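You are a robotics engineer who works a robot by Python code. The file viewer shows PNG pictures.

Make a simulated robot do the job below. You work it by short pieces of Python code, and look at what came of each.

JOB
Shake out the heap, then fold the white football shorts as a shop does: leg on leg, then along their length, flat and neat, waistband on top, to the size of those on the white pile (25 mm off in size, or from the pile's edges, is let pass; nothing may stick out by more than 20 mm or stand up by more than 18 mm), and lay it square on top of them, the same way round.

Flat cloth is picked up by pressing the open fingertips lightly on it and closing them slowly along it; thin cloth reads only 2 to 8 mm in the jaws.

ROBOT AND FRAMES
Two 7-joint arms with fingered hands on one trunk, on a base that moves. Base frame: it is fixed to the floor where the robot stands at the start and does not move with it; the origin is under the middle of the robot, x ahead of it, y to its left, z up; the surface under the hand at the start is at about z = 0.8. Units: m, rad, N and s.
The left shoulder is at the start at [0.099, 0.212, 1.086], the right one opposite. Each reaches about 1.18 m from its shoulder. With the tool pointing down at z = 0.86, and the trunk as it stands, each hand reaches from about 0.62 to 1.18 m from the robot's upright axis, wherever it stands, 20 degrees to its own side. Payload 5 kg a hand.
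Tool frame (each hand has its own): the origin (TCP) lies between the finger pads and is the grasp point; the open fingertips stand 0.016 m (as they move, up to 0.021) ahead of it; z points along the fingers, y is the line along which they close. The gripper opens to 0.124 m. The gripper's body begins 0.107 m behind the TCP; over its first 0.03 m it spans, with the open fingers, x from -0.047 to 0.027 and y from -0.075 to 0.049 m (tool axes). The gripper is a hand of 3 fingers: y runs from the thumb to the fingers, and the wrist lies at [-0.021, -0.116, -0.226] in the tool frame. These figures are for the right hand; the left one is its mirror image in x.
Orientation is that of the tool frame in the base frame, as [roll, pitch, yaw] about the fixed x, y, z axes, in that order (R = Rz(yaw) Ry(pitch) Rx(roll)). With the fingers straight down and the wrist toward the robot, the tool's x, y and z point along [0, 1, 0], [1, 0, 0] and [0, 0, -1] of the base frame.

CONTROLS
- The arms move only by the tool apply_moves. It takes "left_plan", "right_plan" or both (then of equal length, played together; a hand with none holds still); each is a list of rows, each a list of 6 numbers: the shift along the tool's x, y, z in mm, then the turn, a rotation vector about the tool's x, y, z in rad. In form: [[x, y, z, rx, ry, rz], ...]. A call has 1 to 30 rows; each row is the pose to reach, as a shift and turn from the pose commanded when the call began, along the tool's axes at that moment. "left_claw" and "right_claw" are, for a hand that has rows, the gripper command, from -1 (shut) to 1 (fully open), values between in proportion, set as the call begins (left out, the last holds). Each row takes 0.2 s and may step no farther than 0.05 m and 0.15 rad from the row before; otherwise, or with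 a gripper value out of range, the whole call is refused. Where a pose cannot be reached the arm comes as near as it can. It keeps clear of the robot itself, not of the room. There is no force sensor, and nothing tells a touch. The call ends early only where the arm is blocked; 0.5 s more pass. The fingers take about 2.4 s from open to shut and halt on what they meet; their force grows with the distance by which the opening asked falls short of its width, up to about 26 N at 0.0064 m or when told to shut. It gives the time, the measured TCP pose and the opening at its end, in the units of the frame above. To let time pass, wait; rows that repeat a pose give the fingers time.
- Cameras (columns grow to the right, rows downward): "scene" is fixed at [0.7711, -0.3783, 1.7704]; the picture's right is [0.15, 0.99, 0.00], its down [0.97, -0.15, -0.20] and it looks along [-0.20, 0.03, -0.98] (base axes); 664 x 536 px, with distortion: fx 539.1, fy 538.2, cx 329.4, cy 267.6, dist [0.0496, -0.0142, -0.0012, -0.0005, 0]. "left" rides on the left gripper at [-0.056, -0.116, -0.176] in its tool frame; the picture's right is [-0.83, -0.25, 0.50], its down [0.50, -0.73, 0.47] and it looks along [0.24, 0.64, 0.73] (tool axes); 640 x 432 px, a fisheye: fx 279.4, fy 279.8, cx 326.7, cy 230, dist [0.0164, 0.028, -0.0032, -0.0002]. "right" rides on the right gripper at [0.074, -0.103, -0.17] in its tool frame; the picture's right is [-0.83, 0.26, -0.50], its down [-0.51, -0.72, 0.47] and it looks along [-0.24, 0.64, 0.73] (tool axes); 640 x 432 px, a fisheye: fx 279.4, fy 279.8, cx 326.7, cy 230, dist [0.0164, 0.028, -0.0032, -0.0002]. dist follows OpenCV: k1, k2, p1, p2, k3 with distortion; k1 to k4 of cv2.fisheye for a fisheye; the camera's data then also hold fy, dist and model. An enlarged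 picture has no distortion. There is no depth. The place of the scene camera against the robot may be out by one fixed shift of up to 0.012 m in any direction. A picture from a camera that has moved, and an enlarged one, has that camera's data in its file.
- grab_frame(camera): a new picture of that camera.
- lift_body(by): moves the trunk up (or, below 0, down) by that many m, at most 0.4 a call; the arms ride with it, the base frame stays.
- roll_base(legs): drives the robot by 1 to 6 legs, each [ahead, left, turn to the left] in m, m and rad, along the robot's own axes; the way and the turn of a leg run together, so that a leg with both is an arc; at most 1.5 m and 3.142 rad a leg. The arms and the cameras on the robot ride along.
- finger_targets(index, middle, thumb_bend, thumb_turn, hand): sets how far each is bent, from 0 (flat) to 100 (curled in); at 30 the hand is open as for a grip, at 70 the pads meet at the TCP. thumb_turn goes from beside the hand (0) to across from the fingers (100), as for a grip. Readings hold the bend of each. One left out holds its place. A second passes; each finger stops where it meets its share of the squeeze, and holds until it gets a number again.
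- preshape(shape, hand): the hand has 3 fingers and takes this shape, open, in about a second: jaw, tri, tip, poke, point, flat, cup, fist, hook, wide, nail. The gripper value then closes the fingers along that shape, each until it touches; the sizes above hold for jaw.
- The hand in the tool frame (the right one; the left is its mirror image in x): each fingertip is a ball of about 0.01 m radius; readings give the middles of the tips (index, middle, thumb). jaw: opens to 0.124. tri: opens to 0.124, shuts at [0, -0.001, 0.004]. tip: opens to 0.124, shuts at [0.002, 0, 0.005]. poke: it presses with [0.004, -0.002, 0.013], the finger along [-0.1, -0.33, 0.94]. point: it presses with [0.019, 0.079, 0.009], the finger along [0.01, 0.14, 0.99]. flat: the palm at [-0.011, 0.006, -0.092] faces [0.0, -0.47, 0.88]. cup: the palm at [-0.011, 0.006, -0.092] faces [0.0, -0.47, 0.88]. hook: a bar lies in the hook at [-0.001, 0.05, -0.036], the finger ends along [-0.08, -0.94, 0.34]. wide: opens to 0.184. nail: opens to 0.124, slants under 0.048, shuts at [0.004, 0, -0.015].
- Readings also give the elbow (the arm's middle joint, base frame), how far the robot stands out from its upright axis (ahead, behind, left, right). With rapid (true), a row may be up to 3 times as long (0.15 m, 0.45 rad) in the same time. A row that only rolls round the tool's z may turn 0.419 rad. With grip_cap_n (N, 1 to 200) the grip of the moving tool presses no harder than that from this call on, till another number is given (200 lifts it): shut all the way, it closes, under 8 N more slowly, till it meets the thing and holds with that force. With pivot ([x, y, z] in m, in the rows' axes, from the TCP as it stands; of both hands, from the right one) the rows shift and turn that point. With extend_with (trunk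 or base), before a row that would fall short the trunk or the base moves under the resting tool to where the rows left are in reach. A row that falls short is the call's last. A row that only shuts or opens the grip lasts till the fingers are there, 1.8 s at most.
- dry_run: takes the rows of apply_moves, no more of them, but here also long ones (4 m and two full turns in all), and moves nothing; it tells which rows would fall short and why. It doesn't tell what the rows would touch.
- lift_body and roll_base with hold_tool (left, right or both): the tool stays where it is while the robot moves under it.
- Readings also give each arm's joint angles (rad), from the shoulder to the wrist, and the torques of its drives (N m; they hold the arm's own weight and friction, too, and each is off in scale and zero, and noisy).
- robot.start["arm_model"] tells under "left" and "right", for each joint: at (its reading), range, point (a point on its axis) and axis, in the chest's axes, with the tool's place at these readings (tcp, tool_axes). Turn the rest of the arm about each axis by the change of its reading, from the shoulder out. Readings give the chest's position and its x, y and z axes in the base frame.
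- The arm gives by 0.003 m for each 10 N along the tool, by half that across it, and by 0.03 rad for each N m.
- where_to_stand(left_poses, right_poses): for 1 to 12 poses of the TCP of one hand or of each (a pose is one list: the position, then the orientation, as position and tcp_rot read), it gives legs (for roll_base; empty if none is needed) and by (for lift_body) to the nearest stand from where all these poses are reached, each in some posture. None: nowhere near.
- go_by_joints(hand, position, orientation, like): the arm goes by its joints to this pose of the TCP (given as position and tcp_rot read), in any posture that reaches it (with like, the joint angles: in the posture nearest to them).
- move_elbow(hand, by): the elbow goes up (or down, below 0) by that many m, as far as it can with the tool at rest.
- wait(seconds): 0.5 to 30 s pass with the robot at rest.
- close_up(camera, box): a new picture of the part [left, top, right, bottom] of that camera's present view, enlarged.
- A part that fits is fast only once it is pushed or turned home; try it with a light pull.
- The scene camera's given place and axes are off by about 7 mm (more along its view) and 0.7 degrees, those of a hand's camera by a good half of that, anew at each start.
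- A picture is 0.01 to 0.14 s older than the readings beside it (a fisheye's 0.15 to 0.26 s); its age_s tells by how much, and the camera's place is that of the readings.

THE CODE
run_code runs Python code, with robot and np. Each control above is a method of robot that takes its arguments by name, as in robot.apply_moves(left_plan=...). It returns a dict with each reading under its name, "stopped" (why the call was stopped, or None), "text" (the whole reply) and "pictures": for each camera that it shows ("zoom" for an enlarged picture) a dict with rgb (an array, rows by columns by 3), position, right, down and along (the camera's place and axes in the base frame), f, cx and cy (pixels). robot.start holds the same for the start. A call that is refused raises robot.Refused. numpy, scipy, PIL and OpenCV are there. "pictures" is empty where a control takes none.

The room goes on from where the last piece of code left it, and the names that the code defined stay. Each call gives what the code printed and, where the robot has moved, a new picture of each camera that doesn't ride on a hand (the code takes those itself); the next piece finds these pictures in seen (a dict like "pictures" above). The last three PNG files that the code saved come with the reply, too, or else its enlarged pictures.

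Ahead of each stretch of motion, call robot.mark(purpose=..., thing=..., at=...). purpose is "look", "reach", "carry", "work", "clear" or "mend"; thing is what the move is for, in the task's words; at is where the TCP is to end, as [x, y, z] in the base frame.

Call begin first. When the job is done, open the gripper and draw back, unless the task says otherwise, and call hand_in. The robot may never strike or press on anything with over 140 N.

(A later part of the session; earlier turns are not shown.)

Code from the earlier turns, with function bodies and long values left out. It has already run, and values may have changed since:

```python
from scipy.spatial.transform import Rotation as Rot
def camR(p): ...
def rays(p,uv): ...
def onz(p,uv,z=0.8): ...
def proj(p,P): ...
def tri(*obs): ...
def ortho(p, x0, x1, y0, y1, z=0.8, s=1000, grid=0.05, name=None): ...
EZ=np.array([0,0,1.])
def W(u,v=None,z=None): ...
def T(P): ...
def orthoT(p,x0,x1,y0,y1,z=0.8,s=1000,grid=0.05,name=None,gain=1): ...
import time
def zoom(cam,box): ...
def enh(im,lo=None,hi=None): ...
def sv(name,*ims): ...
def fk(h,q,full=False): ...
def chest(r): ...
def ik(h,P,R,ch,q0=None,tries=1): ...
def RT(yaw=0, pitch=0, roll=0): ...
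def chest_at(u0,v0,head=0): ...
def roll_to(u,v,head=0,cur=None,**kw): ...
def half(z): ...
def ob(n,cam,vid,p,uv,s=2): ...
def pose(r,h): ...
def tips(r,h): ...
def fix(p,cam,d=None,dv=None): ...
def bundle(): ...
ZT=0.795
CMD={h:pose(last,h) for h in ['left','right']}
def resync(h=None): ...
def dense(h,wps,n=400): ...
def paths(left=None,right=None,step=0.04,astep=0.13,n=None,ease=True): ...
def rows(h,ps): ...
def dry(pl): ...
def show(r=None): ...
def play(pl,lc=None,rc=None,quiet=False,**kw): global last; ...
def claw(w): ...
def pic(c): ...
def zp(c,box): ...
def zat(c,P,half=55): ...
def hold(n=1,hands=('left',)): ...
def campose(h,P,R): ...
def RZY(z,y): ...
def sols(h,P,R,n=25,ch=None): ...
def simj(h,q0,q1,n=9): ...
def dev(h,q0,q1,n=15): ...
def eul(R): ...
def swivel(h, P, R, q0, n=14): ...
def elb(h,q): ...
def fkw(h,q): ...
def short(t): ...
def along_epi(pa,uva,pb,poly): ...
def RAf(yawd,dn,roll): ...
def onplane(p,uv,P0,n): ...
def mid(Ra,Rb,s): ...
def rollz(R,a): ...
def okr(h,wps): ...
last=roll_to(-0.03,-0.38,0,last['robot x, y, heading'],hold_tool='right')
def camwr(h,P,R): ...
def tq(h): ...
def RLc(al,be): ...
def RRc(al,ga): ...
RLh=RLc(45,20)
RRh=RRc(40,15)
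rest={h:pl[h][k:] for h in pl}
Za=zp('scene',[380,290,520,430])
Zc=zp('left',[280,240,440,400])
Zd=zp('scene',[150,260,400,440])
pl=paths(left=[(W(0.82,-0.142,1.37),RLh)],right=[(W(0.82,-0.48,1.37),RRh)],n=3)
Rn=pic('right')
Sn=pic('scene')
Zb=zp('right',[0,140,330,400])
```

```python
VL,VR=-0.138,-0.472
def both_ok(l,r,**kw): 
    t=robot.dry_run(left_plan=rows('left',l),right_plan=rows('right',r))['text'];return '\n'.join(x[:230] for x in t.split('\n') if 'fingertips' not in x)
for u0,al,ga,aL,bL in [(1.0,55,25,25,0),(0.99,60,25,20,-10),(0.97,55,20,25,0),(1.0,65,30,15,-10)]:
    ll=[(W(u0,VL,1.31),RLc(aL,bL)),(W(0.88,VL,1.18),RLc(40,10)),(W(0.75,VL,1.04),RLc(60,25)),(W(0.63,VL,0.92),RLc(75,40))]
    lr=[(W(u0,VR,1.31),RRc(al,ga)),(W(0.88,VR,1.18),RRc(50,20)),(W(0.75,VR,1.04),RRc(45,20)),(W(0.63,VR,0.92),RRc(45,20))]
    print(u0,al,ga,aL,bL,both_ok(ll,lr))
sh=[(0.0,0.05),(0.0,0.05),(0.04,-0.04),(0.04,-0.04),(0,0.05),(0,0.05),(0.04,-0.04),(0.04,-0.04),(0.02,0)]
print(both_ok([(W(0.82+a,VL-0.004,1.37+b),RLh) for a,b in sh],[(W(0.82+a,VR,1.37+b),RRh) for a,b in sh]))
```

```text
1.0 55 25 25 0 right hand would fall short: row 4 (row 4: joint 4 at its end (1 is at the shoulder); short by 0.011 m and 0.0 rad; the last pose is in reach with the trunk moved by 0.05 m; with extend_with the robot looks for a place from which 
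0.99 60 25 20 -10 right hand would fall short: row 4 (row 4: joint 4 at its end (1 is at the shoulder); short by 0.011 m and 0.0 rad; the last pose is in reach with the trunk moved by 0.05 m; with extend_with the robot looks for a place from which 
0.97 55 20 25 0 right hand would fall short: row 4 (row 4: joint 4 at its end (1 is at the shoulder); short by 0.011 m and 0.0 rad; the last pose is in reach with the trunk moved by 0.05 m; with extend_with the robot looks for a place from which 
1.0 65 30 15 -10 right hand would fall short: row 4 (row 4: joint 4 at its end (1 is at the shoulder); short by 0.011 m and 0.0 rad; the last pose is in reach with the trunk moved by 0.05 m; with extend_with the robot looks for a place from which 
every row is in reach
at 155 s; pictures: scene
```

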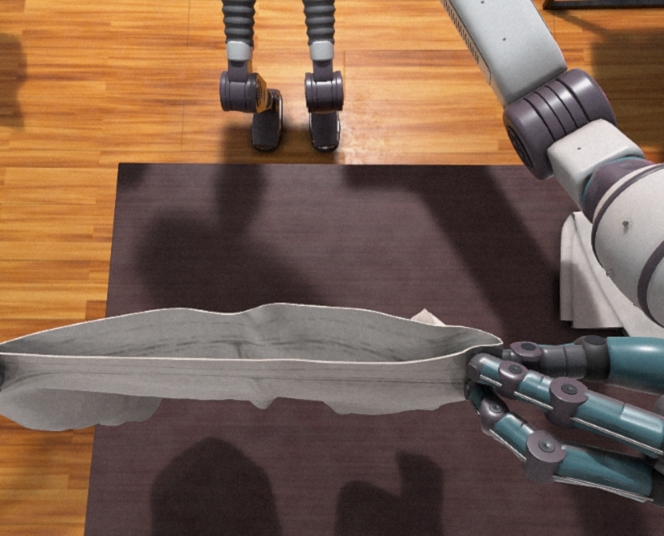

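```python
robot.mark(purpose='work',thing='white football shorts (shake out)',at=W(0.84,-0.144,1.37).tolist())
pl={'left':[(W(0.82+a,-0.144,1.37+b),RLh) for a,b in sh],'right':[(W(0.82+a,VR,1.37+b),RRh) for a,b in sh]}
play(pl,rapid=True);tq('left');tq('right')
robot.mark(purpose='carry',thing='white football shorts (to lay them flat)',at=W(1.0,VL,1.32).tolist())
pl=paths(left=[(W(1.0,VL-0.002,1.32),RLc(25,0))],right=[(W(1.0,VR,1.32),RRc(55,22))],step=0.02);dry(pl)
play(pl);time.sleep(2)
sv('a.png',pic('left')['rgb'],pic('right')['rgb']);sv('b.png',enh(zp('scene',[0,330,520,535])['rgb']))
```

```text
left uvz [ 0.8459 -0.1442  1.3656] cmd err mm [ 5.9 -0.2 -4.4] deg 0.2 w 0.0 [69.0, 71.0, 70.0, 100.0] q [2.04, 0.482, -0.236, 0.955, 2.105, -1.375, -0.023] elb [0.5  0.04 1.05]
right uvz [ 0.8457 -0.4718  1.3659] cmd err mm [ 5.7  0.2 -4.1] deg 0.4 w 0.0 [68.0, 71.0, 70.0, 100.0] q [0.051, 2.482, 1.016, 1.7, 1.155, -0.686, 1.408] elb [ 0.31 -0.86  1.41]
t 157.4 stopped None chest [ 0.058 -0.383  1.098]
[49.43, 3.27, 9.13, 13.83, 1.2, 1.47, -0.16] [[-0.0079, 0.0066, 0.0059], [0.0161, 0.006, 0.0036], [0.0016, -0.0113, 0.0044]] [69.0, 71.0, 70.0, 100.0] [ 0.8459 -0.1442  1.3656]
[35.65, 8.47, 16.31, -13.64, -1.03, 0.75, 0.41] [[0.0091, 0.0072, 0.0053], [-0.015, 0.0041, 0.0041], [0.0003, -0.0102, 0.0051]] [68.0, 71.0, 70.0, 100.0] [ 0.8457 -0.4718  1.3659]
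10 rows: every row is in reach
left fingertips at the last pose, as now bent (base frame): [[0.966, -0.305, 1.33], [0.976, -0.305, 1.308], [0.955, -0.301, 1.314]]
right fingertips at the last pose, as now bent (base frame): [[0.918, -0.616, 1.325], [0.919, -0.64, 1.319], [0.909, -0.624, 1.309]]
left uvz [ 1.0003 -0.1399  1.3199] cmd err mm [ 0.3  0.1 -0.1] deg 0.2 w 0.0 [69.0, 71.0, 70.0, 100.0] q [2.065, 0.408, -0.307, 0.695, 2.004, -1.058, 0.103] elb [0.51 0.01 1.06]
right uvz [ 0.9994 -0.4711  1.3201] cmd err mm [-0.6  0.9  0.1] deg 0.4 w 0.0 [68.0, 71.0, 70.0, 100.0] q [-0.37, 2.515, 1.216, 1.424, 0.447, -0.431, 1.759] elb [ 0.42 -0.85  1.3 ]
t 160.2 stopped None chest [ 0.053 -0.383  1.098]
at 163 s; pictures: scene, a.png, b.png
```

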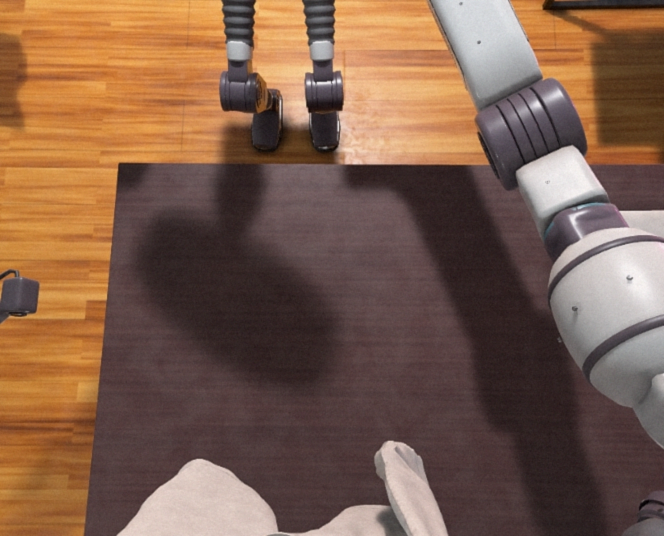

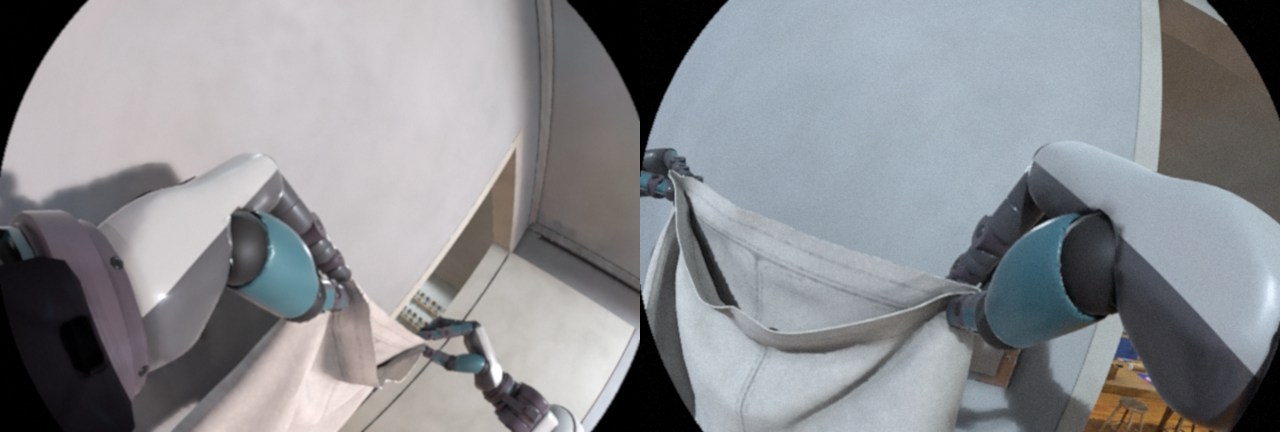

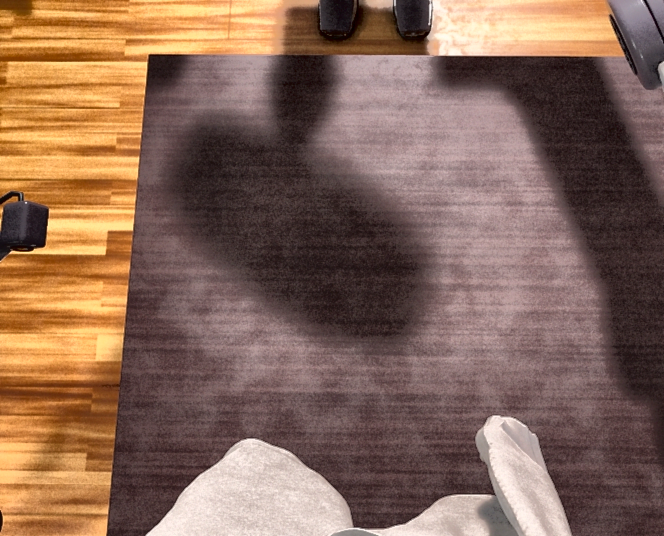

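```python
robot.mark(purpose='carry',thing='white football shorts (to lay them flat)',at=W(1.0,0.01,1.32).tolist())
last=roll_to(-0.03,-0.23,0,last['robot x, y, heading']);resync();show();print(last['robot x, y, heading'])
time.sleep(3)
vc0=(T(CMD['left'][0])[1]+T(CMD['right'][0])[1])/2;HW=0.167
pth=[(0.99,vc0-0.01,1.285),(0.96,-0.225,1.21),(0.88,-0.275,1.12),(0.76,-0.28,1.01),(0.67,-0.28,0.93)]
oL=[RLc(27,0),RLc(33,5),RLc(45,14),RLc(60,26),RLc(70,35)];oR=[RRc(55,22),RRc(53,20),RRc(50,18),RRc(48,16),RRc(48,15)]
pl=paths(left=[(W(u,v+HW,z),R) for (u,v,z),R in zip(pth,oL)],right=[(W(u,v-HW,z),R) for (u,v,z),R in zip(pth,oR)],step=0.03);dry(pl)
sv('a.png',pic('scene')['rgb'],pic('right')['rgb'])
```

```text
left uvz [1.0027 0.0082 1.3196] cmd err mm [0. 0. 0.] deg 0.0 w 0.0 [69.0, 71.0, 70.0, 100.0] q [2.065, 0.408, -0.307, 0.696, 2.004, -1.058, 0.103] elb [0.51 0.16 1.06]
right uvz [ 1.0013 -0.3232  1.3195] cmd err mm [0. 0. 0.] deg 0.0 w 0.0 [68.0, 71.0, 70.0, 100.0] q [-0.37, 2.515, 1.216, 1.424, 0.447, -0.431, 1.759] elb [ 0.42 -0.69  1.3 ]
t 166.0 stopped None chest [ 0.055 -0.23   1.098]
[-0.0662, -0.2211, -0.166]
23 rows: every row is in reach
left fingertips at the last pose, as now bent (base frame): [[0.634, -0.226, 0.935], [0.657, -0.229, 0.927], [0.642, -0.216, 0.919]]
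right fingertips at the last pose, as now bent (base frame): [[0.597, -0.538, 0.934], [0.596, -0.563, 0.929], [0.586, -0.547, 0.92]]
at 170 s; pictures: scene, a.png
```

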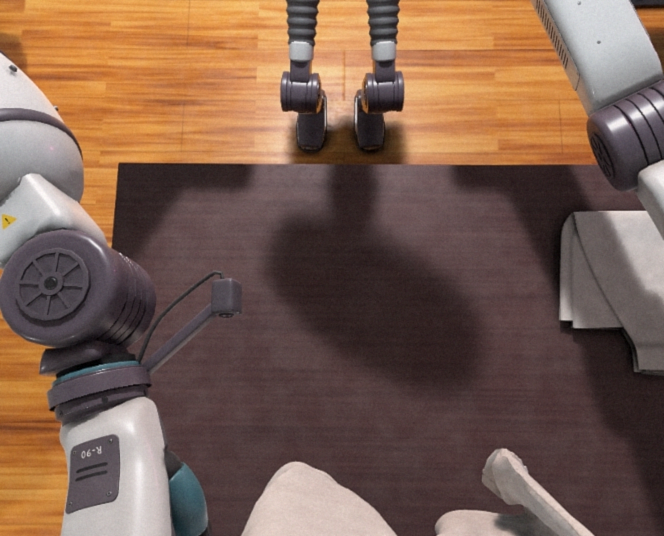

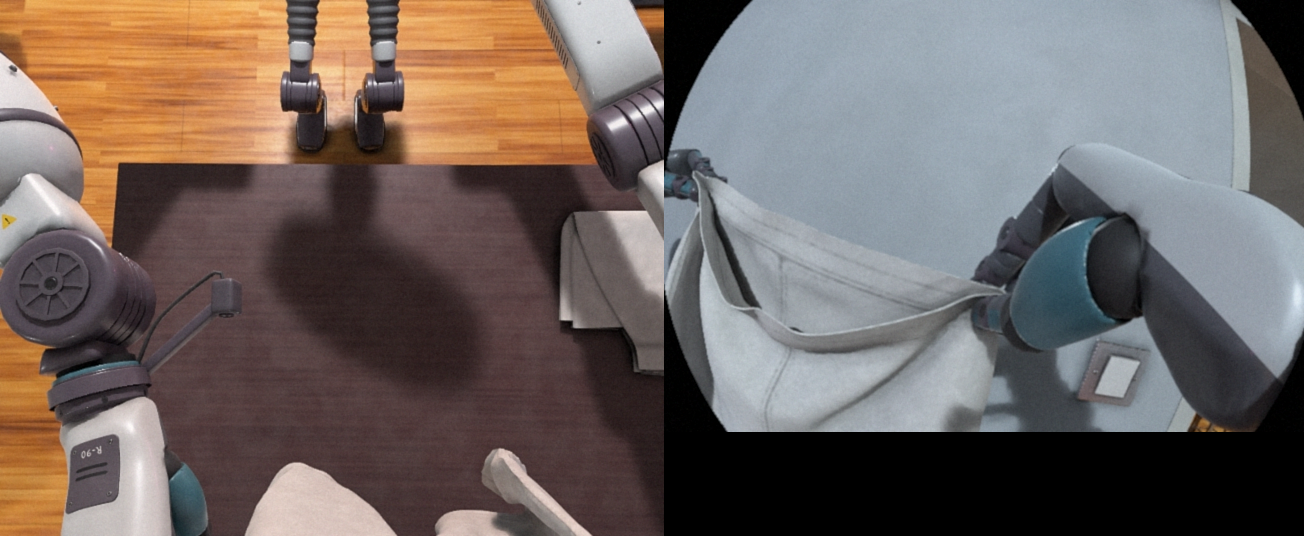

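```python
robot.mark(purpose='work',thing='white football shorts (lay flat)',at=pl['left'][-1][0].tolist())
play(pl)
sv('a.png',pic('left')['rgb'],pic('right')['rgb'])
```

```text
STOPPED time: 173.3
left_position: [0.8647, -0.2484, 1.1361]
left_tcp_rot: [1.787, 0.812, -0.151]
left_gripper_width: 0.0
left_shape: jaw
left_bend: [68.0, 71.0, 70.0, 100.0]
left_fingertips: [[-0.0085, 0.0073, 0.0061], [0.015, 0.0058, 0.0054], [0.0023, -0.0102, 0.0041]]
left_joint angles: [1.637, 0.417, -0.304, 1.183, 2.176, -1.044, -0.264]
left_joint torques: [44.67, 6.01, 11.62, 14.27, 0.87, 1.06, -0.14]
left_elbow: [0.4828, 0.0888, 0.8801]
right_position: [0.8098, -0.5746, 1.1335]
right_tcp_rot: [2.234, -0.198, 1.665]
right_gripper_width: 0.0
right_shape: jaw
right_bend: [68.0, 71.0, 70.0, 100.0]
right_fingertips: [[0.0091, 0.0072, 0.0053], [-0.015, 0.0041, 0.0041], [0.0003, -0.0102, 0.0051]]
right_joint angles: [-0.529, 2.129, 1.234, 1.88, 0.164, -0.567, 1.831]
right_joint torques: [35.38, 7.61, 19.41, -5.91, -0.84, -0.46, 0.46]
right_elbow: [0.1959, -0.872, 1.1889]
left joints allow a turn about the tool's z of: [1.047, -2.618]
right joints allow a turn about the tool's z of: [2.269, -5.76]
trunk travel left (down, up): [-0.276, 0.287]
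robot x, y, heading: [-0.0663, -0.221, -0.166]
stands out: [1.0, 0.3, 0.48, 0.69]
chest position: [0.0164, -0.2357, 1.0993]
chest axes: [[0.7976, -0.1301, -0.589], [0.1612, 0.9869, 0.0002], [0.5813, -0.0951, 0.8081]]
stopped in row 12 (left hand): the arm was blocked; the commanded pose is now the measured one
left uvz [ 0.8934 -0.1062  1.1361] cmd err mm [223.4   6.8 206.1] deg 34.9 w 0.0 [68.0, 71.0, 70.0, 100.0] q [1.637, 0.417, -0.304, 1.183, 2.176, -1.044, -0.264] elb [0.46 0.17 0.88]
right uvz [ 0.8916 -0.437   1.1335] cmd err mm [221.6  10.  203.5] deg 4.3 w 0.0 [68.0, 71.0, 70.0, 100.0] q [-0.529, 2.129, 1.234, 1.88, 0.164, -0.567, 1.831] elb [ 0.33 -0.83  1.19]
t 173.3 stopped stopped in row 12 (left hand): the arm was blocked; the commanded pose is now the measured one chest [ 0.054 -0.23   1.099]
at 174 s; pictures: scene, a.png
```

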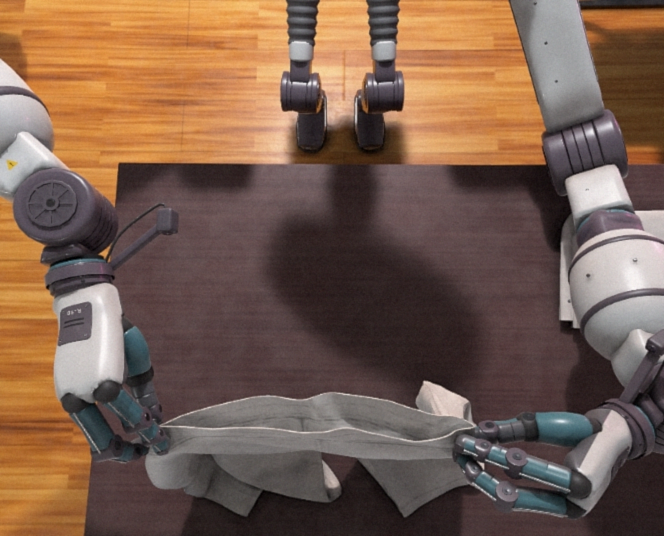

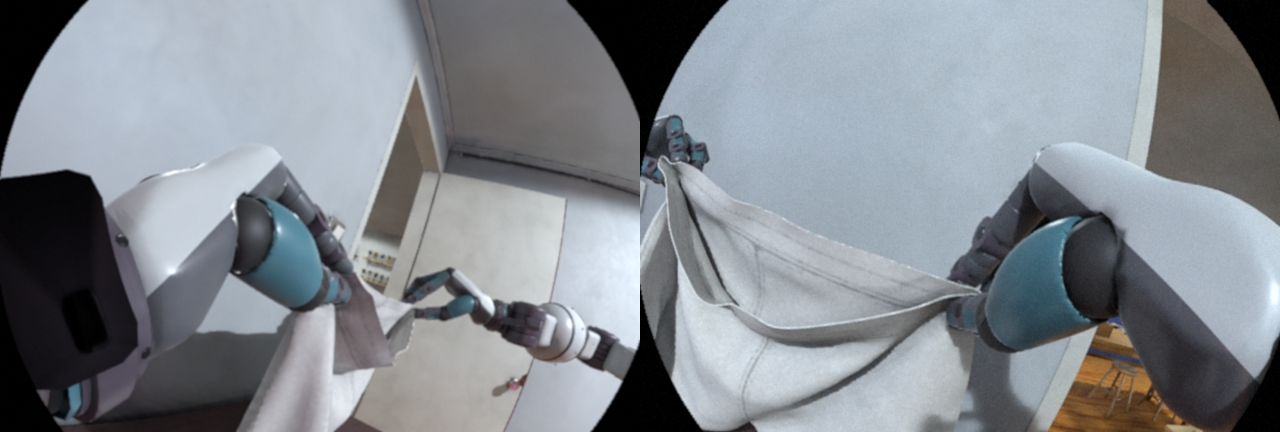

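```python
resync()
robot.mark(purpose='mend',thing='left elbow, clear of the cabinet',at=CMD['left'][0].tolist())
last=robot.move_elbow(hand='left',by=0.16);show()
def clear_q(h,q,ch=None):
    ch=ch or chest(last);pts=T(ch[0]+fk(h,q,True)[2]@ch[1].T)
    S=[(pts[1]*(1-s)+pts[3]*s,0.06) for s in (0.6,0.8)]+[(pts[3],0.07)]+[(pts[3]*(1-s)+pts[5]*s,r) for s,r in ((0.3,0.065),(0.55,0.08),(0.75,0.08),(1,0.065))]
    m=9
    for p,r in S:
        d=np.array([max(0.44-p[0],0),max(-0.65-p[1],0),max(p[2]-ZT,0)]);m=min(m,np.linalg.norm(d)-r)
        d=np.array([max(0.545-p[0],p[0]-0.82,0),max(0.135-p[1],p[1]-0.45,0),max(p[2]-0.83,0)]);m=min(m,np.linalg.norm(d)-r)
    return m
def predict(pl,ch=None,verbose=True):
    out={}
    for h,ps in pl.items():
        q=np.array(last[h+'_joint angles']);cl=[];em=0
        for P,R in ps:
            e,q=ik(h,P,R,ch or chest(last),q0=q);cl.append(clear_q(h,q,ch));em=max(em,e)
        if verbose: print(h,'min clearance %.3f at row %d'%(min(cl),int(np.argmin(cl))+1),'ik err %.3f'%em,np.round(q,2),'elbow',elb(h,q) if ch is None else '')
        out[h]=min(cl)
    return out
print('clearance at the stop',clear_q('left',[1.637,0.417,-0.304,1.183,2.176,-1.044,-0.264]),'now',clear_q('left',last['left_joint angles']))
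pth=[(0.77,-0.28,1.02),(0.67,-0.28,0.93)]
for oL in [[RLc(60,26),RLc(70,35)],[RLc(55,40),RLc(65,50)],[RLc(50,45),RLc(55,55)]]:
    pl=paths(left=[(W(u,v+HW,z),R) for (u,v,z),R in zip(pth,oL)],right=[(W(u,v-HW,z),R) for (u,v,z),R in zip(pth,oR[3:])],step=0.03);predict(pl)
sv('a.png',pic('scene')['rgb'],enh(zp('scene',[120,350,500,535])['rgb']))
```

```text
left uvz [ 0.8938 -0.1055  1.1362] cmd err mm [0.4 0.7 0.1] deg 0.1 w 0.0 [68.0, 71.0, 70.0, 100.0] q [1.625, 0.375, -0.227, 1.183, 2.094, -1.084, -0.234] elb [0.47 0.15 0.87]
right uvz [ 0.8918 -0.4369  1.1332] cmd err mm [ 0.2  0.  -0.3] deg 0.0 w 0.0 [67.0, 71.0, 70.0, 100.0] q [-0.529, 2.129, 1.234, 1.88, 0.166, -0.567, 1.831] elb [ 0.33 -0.83  1.19]
t 174.9 stopped stopped (left hand): the arm was blocked; the commanded pose is now the measured one chest [ 0.054 -0.23   1.099]
clearance at the stop 0.014846112258860622 now 0.007304865022299489
left min clearance -0.049 at row 13 ik err 0.000 [ 1.17  0.52 -0.17  1.69  2.1  -1.34 -0.66] elbow [0.32 0.21 0.75]
right min clearance 0.126 at row 13 ik err 0.000 [-0.78  1.82  1.1   2.43 -0.3  -0.92  1.98] elbow [ 0.22 -0.9   1.09]
left min clearance -0.022 at row 9 ik err 0.000 [ 1.33  0.58 -0.32  1.64  2.04 -1.46 -0.52] elbow [0.36 0.24 0.8 ]
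right min clearance 0.126 at row 13 ik err 0.000 [-0.78  1.82  1.1   2.43 -0.3  -0.92  1.98] elbow [ 0.22 -0.9   1.09]
left min clearance -0.016 at row 10 ik err 0.000 [ 1.4   0.58 -0.39  1.57  2.06 -1.53 -0.39] elbow [0.38 0.23 0.82]
right min clearance 0.126 at row 13 ik err 0.000 [-0.78  1.82  1.1   2.43 -0.31 -0.92  1.98] elbow [ 0.22 -0.9   1.1 ]
at 176 s; pictures: scene, a.png
```

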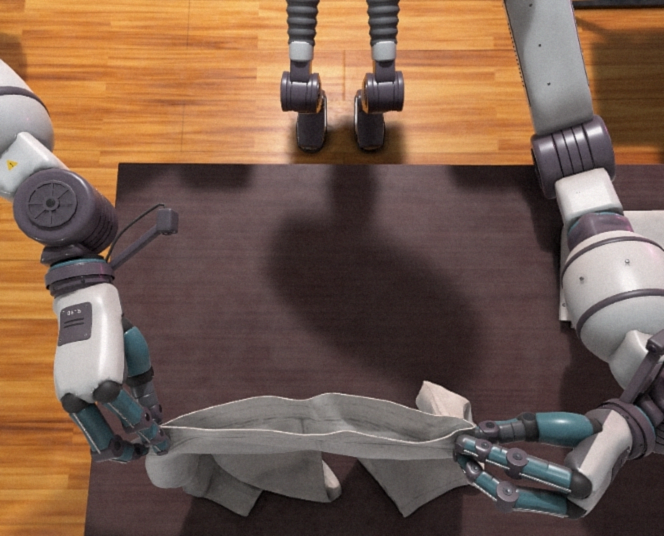

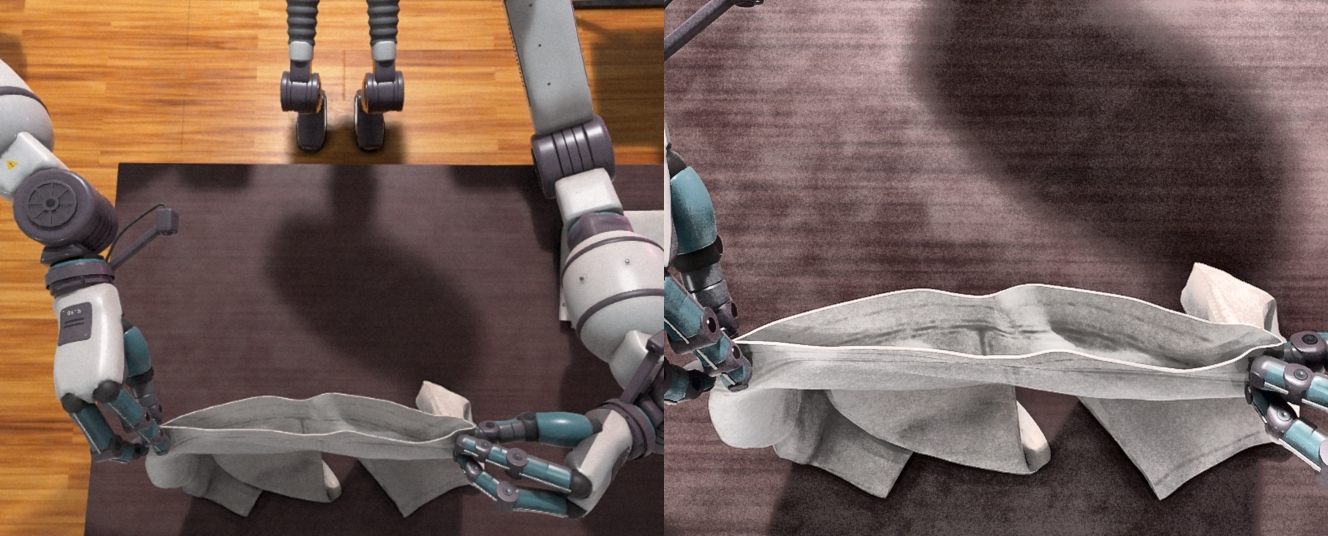

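```python
print(last['text'])
resync()
for qq in swivel('left',*CMD['left'],last['left_joint angles'],8): print(np.round(qq,2),elb('left',qq),round(clear_q('left',qq),3))
sv('a.png',enh(zp('scene',[500,60,664,300])['rgb']),enh(zp('scene',[520,260,664,480])['rgb']))
```

```text
time: 174.9
left_position: [0.8652, -0.2478, 1.1362]
left_tcp_rot: [1.786, 0.813, -0.15]
left_gripper_width: 0.0
left_shape: jaw
left_bend: [68.0, 71.0, 70.0, 100.0]
left_fingertips: [[-0.0085, 0.0073, 0.0061], [0.015, 0.0058, 0.0054], [0.0023, -0.0102, 0.0041]]
left_joint angles: [1.625, 0.375, -0.227, 1.183, 2.094, -1.084, -0.234]
left_joint torques: [44.85, 6.7, 9.46, 14.71, 0.99, 1.01, -0.18]
left_elbow: [0.4829, 0.072, 0.872]
left hand out of reach, approached as far as the arm can: row 1
right_position: [0.81, -0.5746, 1.1332]
right_tcp_rot: [2.234, -0.198, 1.665]
right_gripper_width: 0.0
right_shape: jaw
right_bend: [67.0, 71.0, 70.0, 100.0]
right_fingertips: [[0.0091, 0.0072, 0.0053], [-0.015, 0.0041, 0.0041], [0.0003, -0.0102, 0.0051]]
right_joint angles: [-0.529, 2.129, 1.234, 1.88, 0.166, -0.567, 1.831]
right_joint torques: [36.31, 7.44, 19.65, -5.67, -0.86, -0.55, 0.4]
right_elbow: [0.1959, -0.872, 1.1889]
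trunk travel left (down, up): [-0.276, 0.288]
robot x, y, heading: [-0.0662, -0.2211, -0.166]
stands out: [1.0, 0.3, 0.46, 0.69]
chest position: [0.0165, -0.2358, 1.0988]
chest axes: [[0.7973, -0.1301, -0.5894], [0.1612, 0.9869, 0.0002], [0.5816, -0.0952, 0.8079]]
stopped (left hand): the arm was blocked; the commanded pose is now the measured one
[ 1.83  0.67 -0.89  1.18  2.83 -0.85 -0.58] [0.45 0.26 0.97] 0.1
[ 1.8   0.64 -0.8   1.18  2.74 -0.86 -0.53] [0.45 0.25 0.95] 0.088
[ 1.74  0.59 -0.66  1.18  2.58 -0.9  -0.44] [0.45 0.23 0.93] 0.065
[ 1.69  0.53 -0.51  1.18  2.41 -0.95 -0.36] [0.45 0.21 0.91] 0.043
[ 1.65  0.46 -0.37  1.18  2.25 -1.01 -0.29] [0.46 0.18 0.89] 0.023
[ 1.61  0.29 -0.08  1.18  1.94 -1.17 -0.19] [0.47 0.11 0.86] -0.004
[ 1.61  0.2   0.06  1.18  1.79 -1.26 -0.16] [0.48 0.08 0.85] -0.01
[ 1.62  0.1   0.21  1.18  1.64 -1.37 -0.14] [0.49 0.04 0.86] -0.009
[ 1.65  0.01  0.36  1.18  1.5  -1.47 -0.14] [ 0.5  -0.    0.86] -0.001
[ 1.69 -0.07  0.51  1.18  1.35 -1.57 -0.16] [ 0.5  -0.04  0.88] 0.014
[ 1.74 -0.15  0.66  1.18  1.21 -1.66 -0.18] [ 0.51 -0.07  0.9 ] 0.035
[ 1.8  -0.22  0.81  1.18  1.07 -1.75 -0.23] [ 0.52 -0.1   0.93] 0.061
[ 1.87 -0.27  0.97  1.18  0.92 -1.83 -0.28] [ 0.52 -0.12  0.95] 0.089
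at 176 s; pictures: a.png
```

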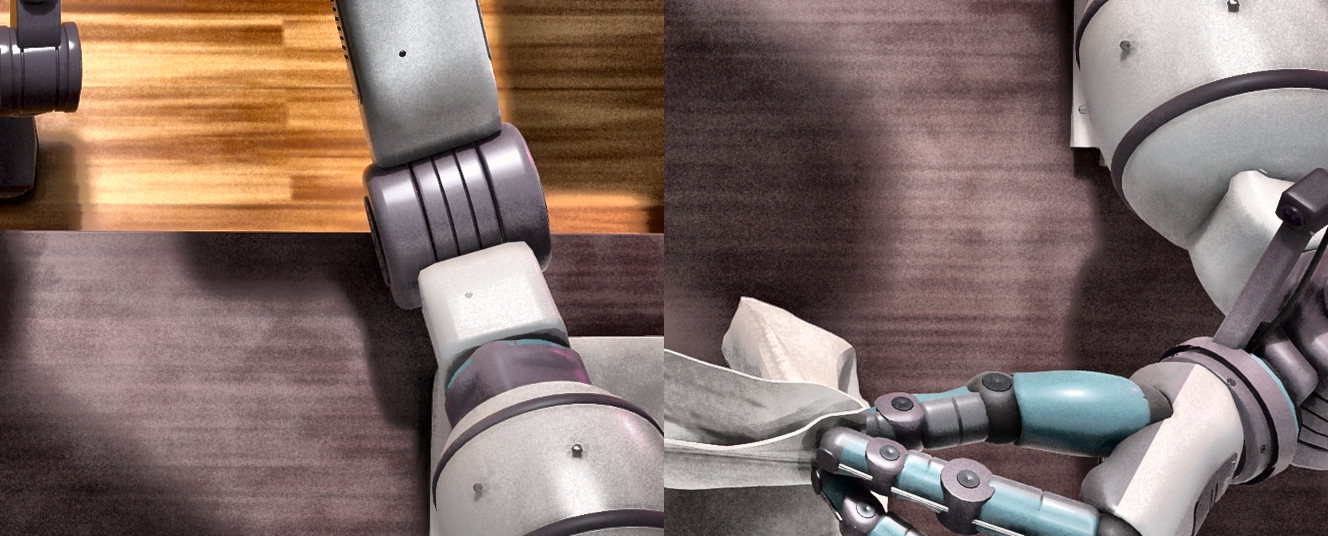

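```python
robot.mark(purpose='mend',thing='left elbow, clear of the cabinet',at=CMD['left'][0].tolist())
CH0=(chest(last)[0].copy(),chest(last)[1].copy())
last=robot.lift_body(by=0.07,hold_tool='both');show();print(last['chest axes'],last['trunk travel left (down, up)'],clear_q('left',last['left_joint angles']))
resync()
sv('a.png',enh(zp('scene',[340,350,500,535])['rgb']),enh(zp('scene',[130,380,360,535])['rgb']))
```

```text
left uvz [ 0.8944 -0.1053  1.1355] cmd err mm [ 0.6  0.2 -0.7] deg 0.1 w 0.0 [68.0, 71.0, 70.0, 100.0] q [1.517, 0.347, -0.211, 1.114, 2.114, -1.126, -0.351] elb [0.45 0.14 0.92]
right uvz [ 0.8926 -0.4365  1.1321] cmd err mm [ 0.7  0.4 -1.1] deg 0.1 w 0.0 [67.0, 71.0, 70.0, 100.0] q [-0.723, 2.135, 1.262, 1.862, -0.023, -0.574, 1.948] elb [ 0.34 -0.83  1.22]
t 177.4 stopped None chest [ 0.042 -0.23   1.164]
[[0.8295, -0.1353, -0.5418], [0.1611, 0.9869, 0.0001], [0.5347, -0.0873, 0.8405]] [-0.346, 0.218] 0.05111137365973056
at 178 s; pictures: scene, a.png
```

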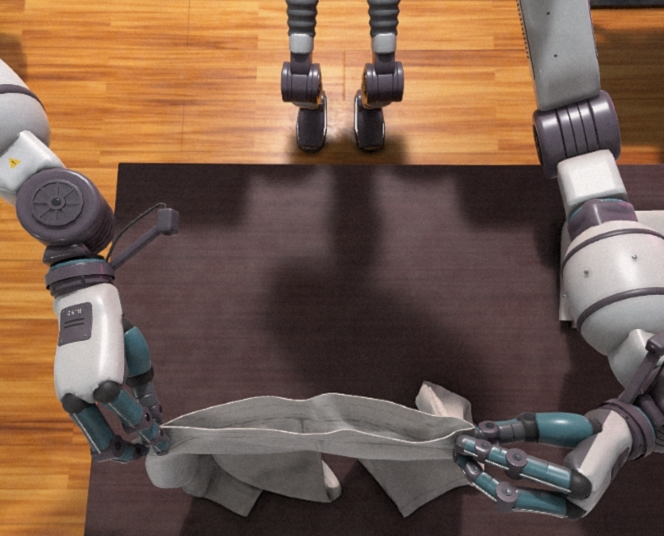

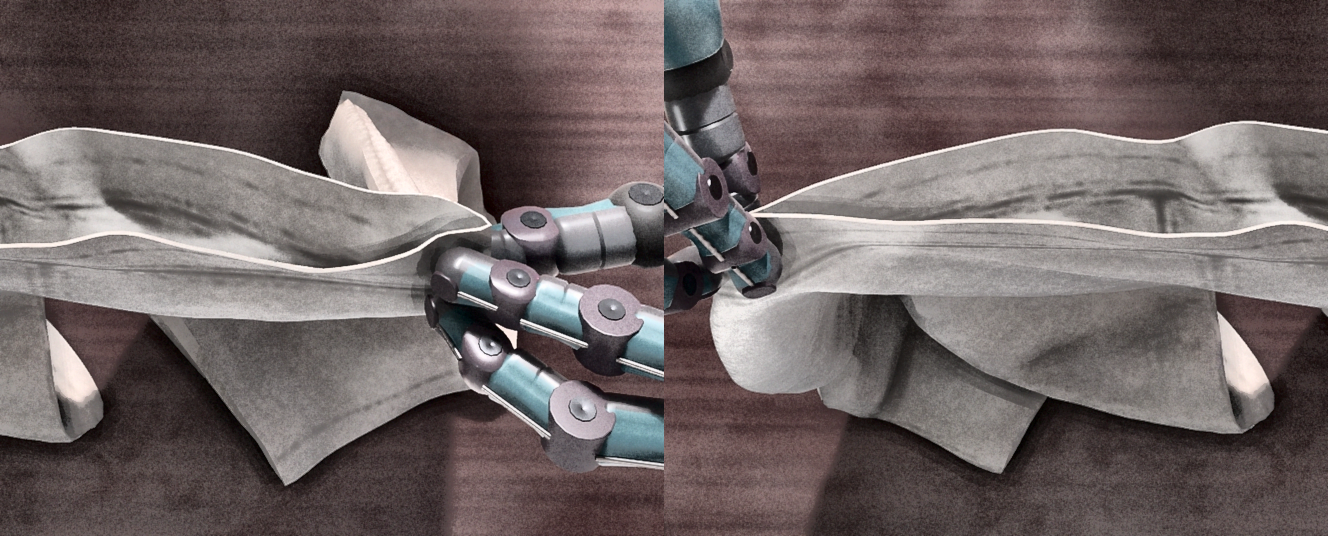

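```python
def chest_up(dz):
    c,R=chest(last);ax=R[:,1];fw=np.cross(ax,EZ)
    return c+dz*(0.945*EZ-0.19*fw),Rot.from_rotvec(-ax*dz*0.82).as_matrix()@R
HW=0.166
pth=[(0.89,-0.40,1.11),(0.78,-0.36,1.02),(0.66,-0.30,0.93),(0.56,-0.28,0.83)]
for dz in [0,0.08,0.15]:
  for oL in [[RLc(45,30),RLc(55,40),RLc(68,48),RLc(80,55)]]:
    pl=paths(left=[(W(u,v+HW,z),R) for (u,v,z),R in zip(pth,oL)],right=[(W(u,v-HW,z),RRc(48,15)) for (u,v,z) in pth],step=0.045)
    print(dz);predict(pl,chest_up(dz))
```

```text
0
left min clearance 0.004 at row 19 ik err 0.000 [ 0.89  0.66 -0.27  1.9   1.9  -1.35 -0.89] elbow 
right min clearance 0.082 at row 19 ik err 0.000 [-1.12  1.86  0.84  2.44 -0.87 -1.17  2.23] elbow 
0.08
left min clearance 0.023 at row 19 ik err 0.000 [ 0.79  0.62 -0.31  1.77  1.87 -1.36 -1.04] elbow 
right min clearance 0.082 at row 19 ik err 0.000 [-1.12  2.08  0.6   2.28 -0.93 -1.35  2.43] elbow 
0.15
left min clearance 0.036 at row 19 ik err 0.000 [ 0.72  0.57 -0.34  1.63  1.84 -1.37 -1.17] elbow 
right min clearance 0.082 at row 19 ik err 0.000 [-1.12  2.43  0.3   2.13 -0.83 -1.63  2.7 ] elbow
at 178 s; pictures: none, as the robot has not moved
```

```python
def Ry(a): return Rot.from_euler('y',a,degrees=True).as_matrix()
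robot.mark(purpose='mend',thing='left elbow, clear of the cabinet',at=CMD['left'][0].tolist())
last=robot.lift_body(by=0.07,hold_tool='both');resync();show()
pl=paths(left=[(W(0.89,-0.40+HW,1.11),RLc(48,28)@Ry(22))],right=[(W(0.89,-0.40-HW,1.12),RRc(48,15))],step=0.025)
c=predict(pl);dry(pl)
if min(c.values())>0.06:
    robot.mark(purpose='work',thing='white football shorts (lay flat)',at=pl['left'][-1][0].tolist())
    play(pl)
    sv('a.png',enh(zp('scene',[60,330,480,535])['rgb']),pic('left')['rgb'])
```

```text
left uvz [ 0.8941 -0.105   1.1351] cmd err mm [0. 0. 0.] deg 0.0 w 0.0 [68.0, 71.0, 70.0, 100.0] q [1.407, 0.316, -0.197, 1.016, 2.131, -1.176, -0.475] elb [0.43 0.12 0.97]
right uvz [ 0.8928 -0.4369  1.1306] cmd err mm [0. 0. 0.] deg 0.0 w 0.0 [67.0, 71.0, 70.0, 100.0] q [-0.927, 2.152, 1.283, 1.826, -0.211, -0.583, 2.073] elb [ 0.34 -0.82  1.25]
t 179.6 stopped None chest [ 0.03 -0.23  1.23]
left min clearance 0.103 at row 1 ik err 0.000 [ 1.47  0.32 -0.44  1.21  1.79 -1.02 -0.47] elbow [0.44 0.12 0.99]
right min clearance 0.314 at row 1 ik err 0.000 [-0.88  2.    1.24  1.76 -0.19 -0.41  2.03] elbow [ 0.28 -0.86  1.25]
7 rows: every row is in reach
left fingertips at the last pose, as now bent (base frame): [[0.837, -0.383, 1.117], [0.856, -0.377, 1.105], [0.837, -0.37, 1.102]]
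right fingertips at the last pose, as now bent (base frame): [[0.796, -0.691, 1.126], [0.794, -0.715, 1.121], [0.784, -0.699, 1.112]]
left uvz [ 0.8896 -0.2354  1.11  ] cmd err mm [-0.4 -1.4  0. ] deg 0.1 w 0.0 [69.0, 71.0, 70.0, 100.0] q [1.466, 0.318, -0.447, 1.211, 1.789, -1.018, -0.475] elb [0.44 0.12 0.99]
right uvz [ 0.8902 -0.5658  1.1217] cmd err mm [0.2 0.2 1.7] deg 0.3 w 0.0 [67.0, 71.0, 70.0, 100.0] q [-0.836, 2.011, 1.175, 1.759, -0.225, -0.407, 2.084] elb [ 0.28 -0.86  1.26]
t 181.8 stopped None chest [ 0.03  -0.23   1.231]
at 182 s; pictures: scene, a.png
```

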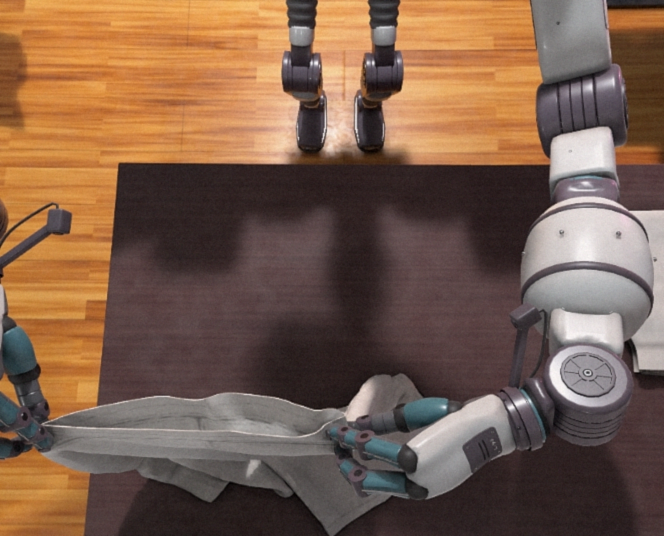

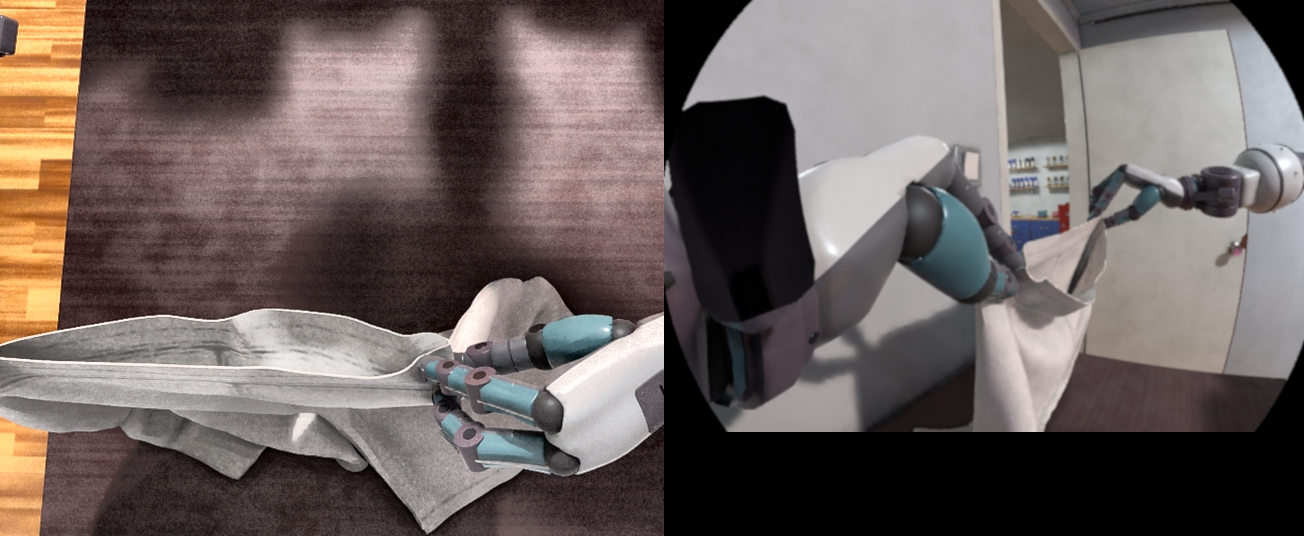

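```python
pth=[(0.80,-0.405,1.06),(0.70,-0.39,0.99)]
pl=paths(left=[(W(u,v+HW,z),R) for (u,v,z),R in zip(pth,[RLc(55,35)@Ry(22),RLc(62,42)@Ry(22)])],right=[(W(u,v-HW,z+0.005),RRc(48,15)) for (u,v,z) in pth],step=0.025)
c=predict(pl);dry(pl)
if min(c.values())>0.06:
    robot.mark(purpose='work',thing='white football shorts (lay flat)',at=pl['left'][-1][0].tolist())
    play(pl)
    sv('a.png',enh(zp('scene',[60,240,480,535])['rgb']),pic('left')['rgb'])
```

```text
left min clearance 0.074 at row 7 ik err 0.000 [ 1.11  0.53 -0.46  1.76  1.72 -0.99 -0.61] elbow [0.31 0.21 0.89]
right min clearance 0.191 at row 11 ik err 0.000 [-1.04  1.73  1.12  2.18 -0.61 -0.65  2.24] elbow [ 0.15 -0.91  1.21]
11 rows: every row is in reach
left fingertips at the last pose, as now bent (base frame): [[0.646, -0.342, 0.993], [0.671, -0.339, 0.989], [0.653, -0.328, 0.982]]
right fingertips at the last pose, as now bent (base frame): [[0.61, -0.651, 1.001], [0.608, -0.675, 0.996], [0.598, -0.659, 0.987]]
left uvz [ 0.7002 -0.2254  0.9905] cmd err mm [ 0.2 -1.4  0.5] deg 0.4 w 0.0 [69.0, 71.0, 70.0, 100.0] q [1.103, 0.522, -0.456, 1.765, 1.714, -0.988, -0.604] elb [0.31 0.21 0.89]
right uvz [ 0.6991 -0.5554  0.9978] cmd err mm [-0.9  0.6  2.8] deg 0.4 w 0.0 [67.0, 71.0, 70.0, 100.0] q [-0.867, 1.744, 0.932, 2.183, -0.625, -0.665, 2.271] elb [ 0.16 -0.91  1.22]
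t 185.4 stopped None chest [ 0.03  -0.23   1.231]
at 186 s; pictures: scene, a.png
```

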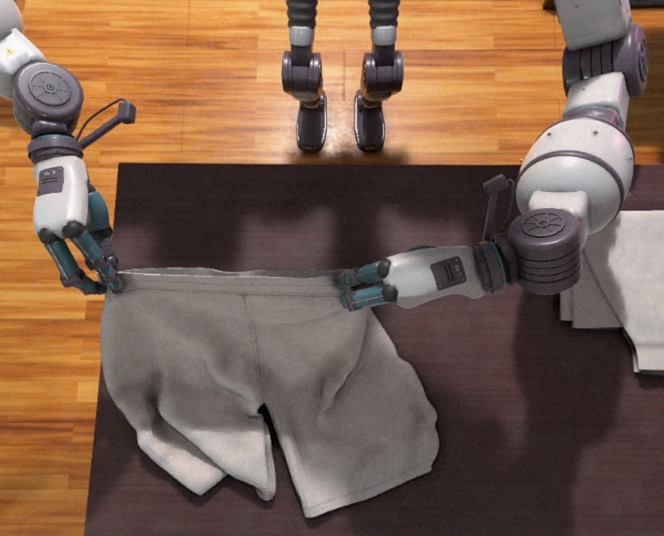

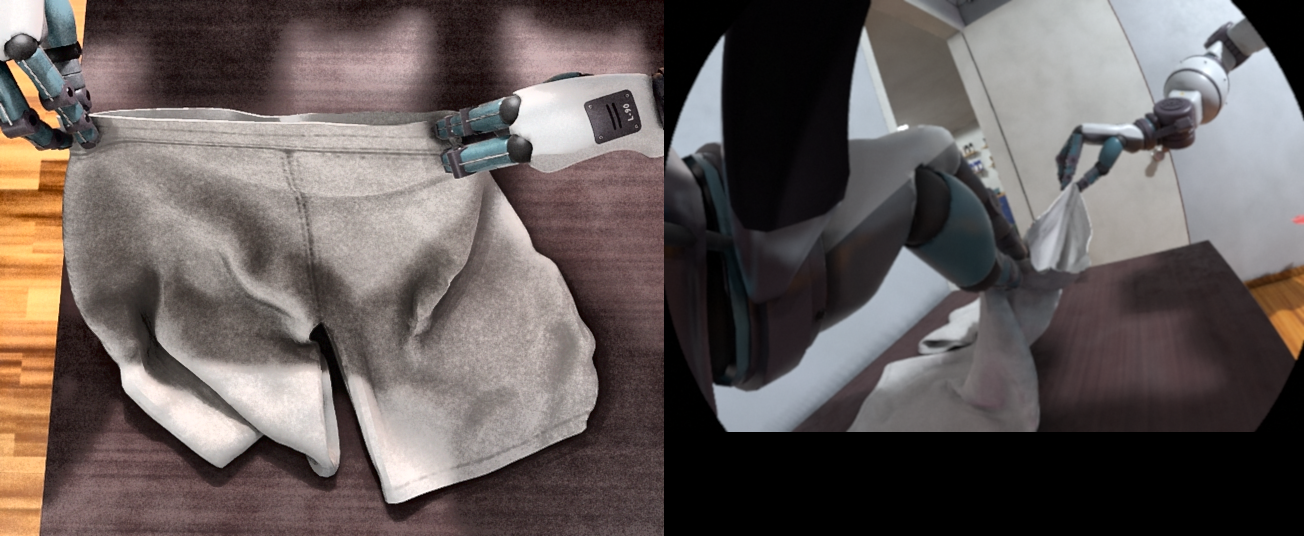

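```python
pth=[(0.63,-0.33,0.92),(0.57,-0.295,0.86),(0.525,-0.285,0.824)]
for oL,gR in [([RLc(68,50)@Ry(22),RLc(75,55)@Ry(20),RLc(80,58)@Ry(18)],15),([RLc(66,52)@Ry(30),RLc(72,58)@Ry(30),RLc(76,62)@Ry(30)],20)]:
    pl=paths(left=[(W(u,v+HW,z),R) for (u,v,z),R in zip(pth,oL)],right=[(W(u,v-HW,z),RRc(45,gR)) for (u,v,z) in pth],step=0.025)
    c=predict(pl);dry(pl);print(np.round(T(oL[-1].T),2))
for qq in swivel('left',*CMD['left'],last['left_joint angles'],7): print(np.round(qq,2),elb('left',qq),round(clear_q('left',qq),3))
```

```text
left min clearance 0.068 at row 13 ik err 0.000 [ 0.61  0.79 -0.33  2.06  1.73 -0.98 -1.09] elbow [0.12 0.31 0.88]
right min clearance 0.103 at row 10 ik err 0.000 [-1.12  2.02  0.56  2.35 -0.94 -1.32  2.39] elbow [ 0.27 -0.87  1.18]
13 rows: every row is in reach
left fingertips at the last pose, as now bent (base frame): [[0.49, -0.209, 0.822], [0.514, -0.208, 0.826], [0.501, -0.194, 0.817]]
right fingertips at the last pose, as now bent (base frame): [[0.454, -0.519, 0.829], [0.452, -0.544, 0.824], [0.442, -0.527, 0.816]]
[[ 0.98  0.16  0.09]
 [ 0.09 -0.85  0.52]
 [ 0.16 -0.5  -0.85]]
left min clearance 0.088 at row 1 ik err 0.000 [ 0.58  0.85 -0.36  2.16  1.54 -0.83 -1.  ] elbow [0.11 0.33 0.9 ]
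right min clearance 0.095 at row 10 ik err 0.000 [-1.11  1.97  0.56  2.33 -1.03 -1.23  2.49] elbow [ 0.25 -0.87  1.18]
13 rows: every row is in reach
left fingertips at the last pose, as now bent (base frame): [[0.491, -0.21, 0.821], [0.515, -0.207, 0.827], [0.501, -0.194, 0.817]]
right fingertips at the last pose, as now bent (base frame): [[0.454, -0.519, 0.829], [0.453, -0.543, 0.823], [0.442, -0.527, 0.816]]
[[ 0.95  0.23  0.22]
 [ 0.11 -0.88  0.46]
 [ 0.3  -0.41 -0.86]]
[ 1.73  0.88 -1.42  1.76  2.65 -0.46 -1.15] [0.36 0.33 1.11] 0.177
[ 1.63  0.87 -1.3   1.76  2.49 -0.49 -1.03] [0.35 0.33 1.09] 0.17
[ 1.54  0.85 -1.17  1.76  2.35 -0.54 -0.93] [0.35 0.32 1.06] 0.158
[ 1.44  0.82 -1.03  1.76  2.21 -0.6  -0.83] [0.34 0.31 1.03] 0.145
[ 1.34  0.77 -0.89  1.76  2.07 -0.68 -0.75] [0.33 0.29 1.  ] 0.13
[ 1.25  0.7  -0.74  1.76  1.95 -0.77 -0.69] [0.33 0.27 0.96] 0.115
[ 1.17  0.62 -0.6   1.76  1.83 -0.87 -0.64] [0.32 0.24 0.93] 0.101
[ 1.05  0.41 -0.32  1.76  1.61 -1.12 -0.59] [0.31 0.16 0.86] 0.067
[ 1.02  0.29 -0.19  1.76  1.51 -1.26 -0.59] [0.31 0.11 0.84] 0.051
[ 1.    0.16 -0.07  1.76  1.41 -1.4  -0.61] [0.31 0.05 0.82] 0.041
[ 1.    0.03  0.05  1.76  1.31 -1.54 -0.64] [ 0.31 -0.    0.82] 0.038
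[ 1.01 -0.1   0.16  1.76  1.2  -1.67 -0.68] [ 0.31 -0.06  0.82] 0.04
[ 1.04 -0.23  0.28  1.76  1.09 -1.8  -0.74] [ 0.32 -0.12  0.84] 0.049
[ 1.08 -0.34  0.41  1.76  0.97 -1.91 -0.81] [ 0.33 -0.17  0.86] 0.061
at 187 s; pictures: scene
```

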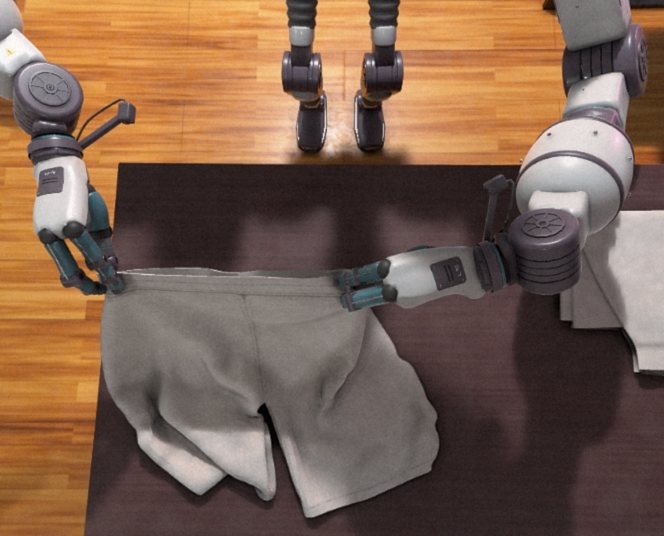

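```python
oL=[RLc(68,50)@Ry(22),RLc(75,55)@Ry(20),RLc(80,58)@Ry(15)]
pl=paths(left=[(W(u,v+HW+0.001,z),R) for (u,v,z),R in zip(pth,oL)],right=[(W(u,v-HW,z),RRc(45,12)) for (u,v,z) in pth],step=0.025)
c=predict(pl);dry(pl)
if min(c.values())>0.05:
    robot.mark(purpose='work',thing='white football shorts (lay flat)',at=pl['left'][-1][0].tolist())
    play(pl)
    Sz=zp('scene',[90,150,520,500]);sv('a.png',enh(orthoT(Sz,0.42,1.08,-0.68,0.12,z=0.802,s=1400)));sv('b.png',pic('left')['rgb'],pic('right')['rgb'])
```

```text
left min clearance 0.065 at row 13 ik err 0.000 [ 0.64  0.79 -0.34  2.03  1.76 -1.02 -1.08] elbow [0.13 0.31 0.88]
right min clearance 0.106 at row 10 ik err 0.000 [-1.12  2.05  0.55  2.37 -0.89 -1.39  2.34] elbow [ 0.28 -0.86  1.18]
13 rows: every row is in reach
left fingertips at the last pose, as now bent (base frame): [[0.489, -0.208, 0.823], [0.514, -0.208, 0.825], [0.501, -0.193, 0.817]]
right fingertips at the last pose, as now bent (base frame): [[0.455, -0.52, 0.828], [0.452, -0.544, 0.825], [0.442, -0.528, 0.816]]
left uvz [ 0.5263 -0.1174  0.8245] cmd err mm [1.3 0.6 0.5] deg 0.2 w 0.0 [69.0, 70.0, 70.0, 100.0] q [0.644, 0.792, -0.344, 2.035, 1.765, -1.018, -1.073] elb [0.13 0.31 0.88]
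right uvz [ 0.5252 -0.4497  0.8267] cmd err mm [0.2 1.3 2.7] deg 0.5 w 0.0 [67.0, 71.0, 70.0, 100.0] q [-1.007, 2.147, 0.4, 2.374, -0.871, -1.484, 2.426] elb [ 0.32 -0.84  1.2 ]
t 189.5 stopped None chest [ 0.03  -0.229  1.23 ]
at 190 s; pictures: scene, a.png, b.png
```

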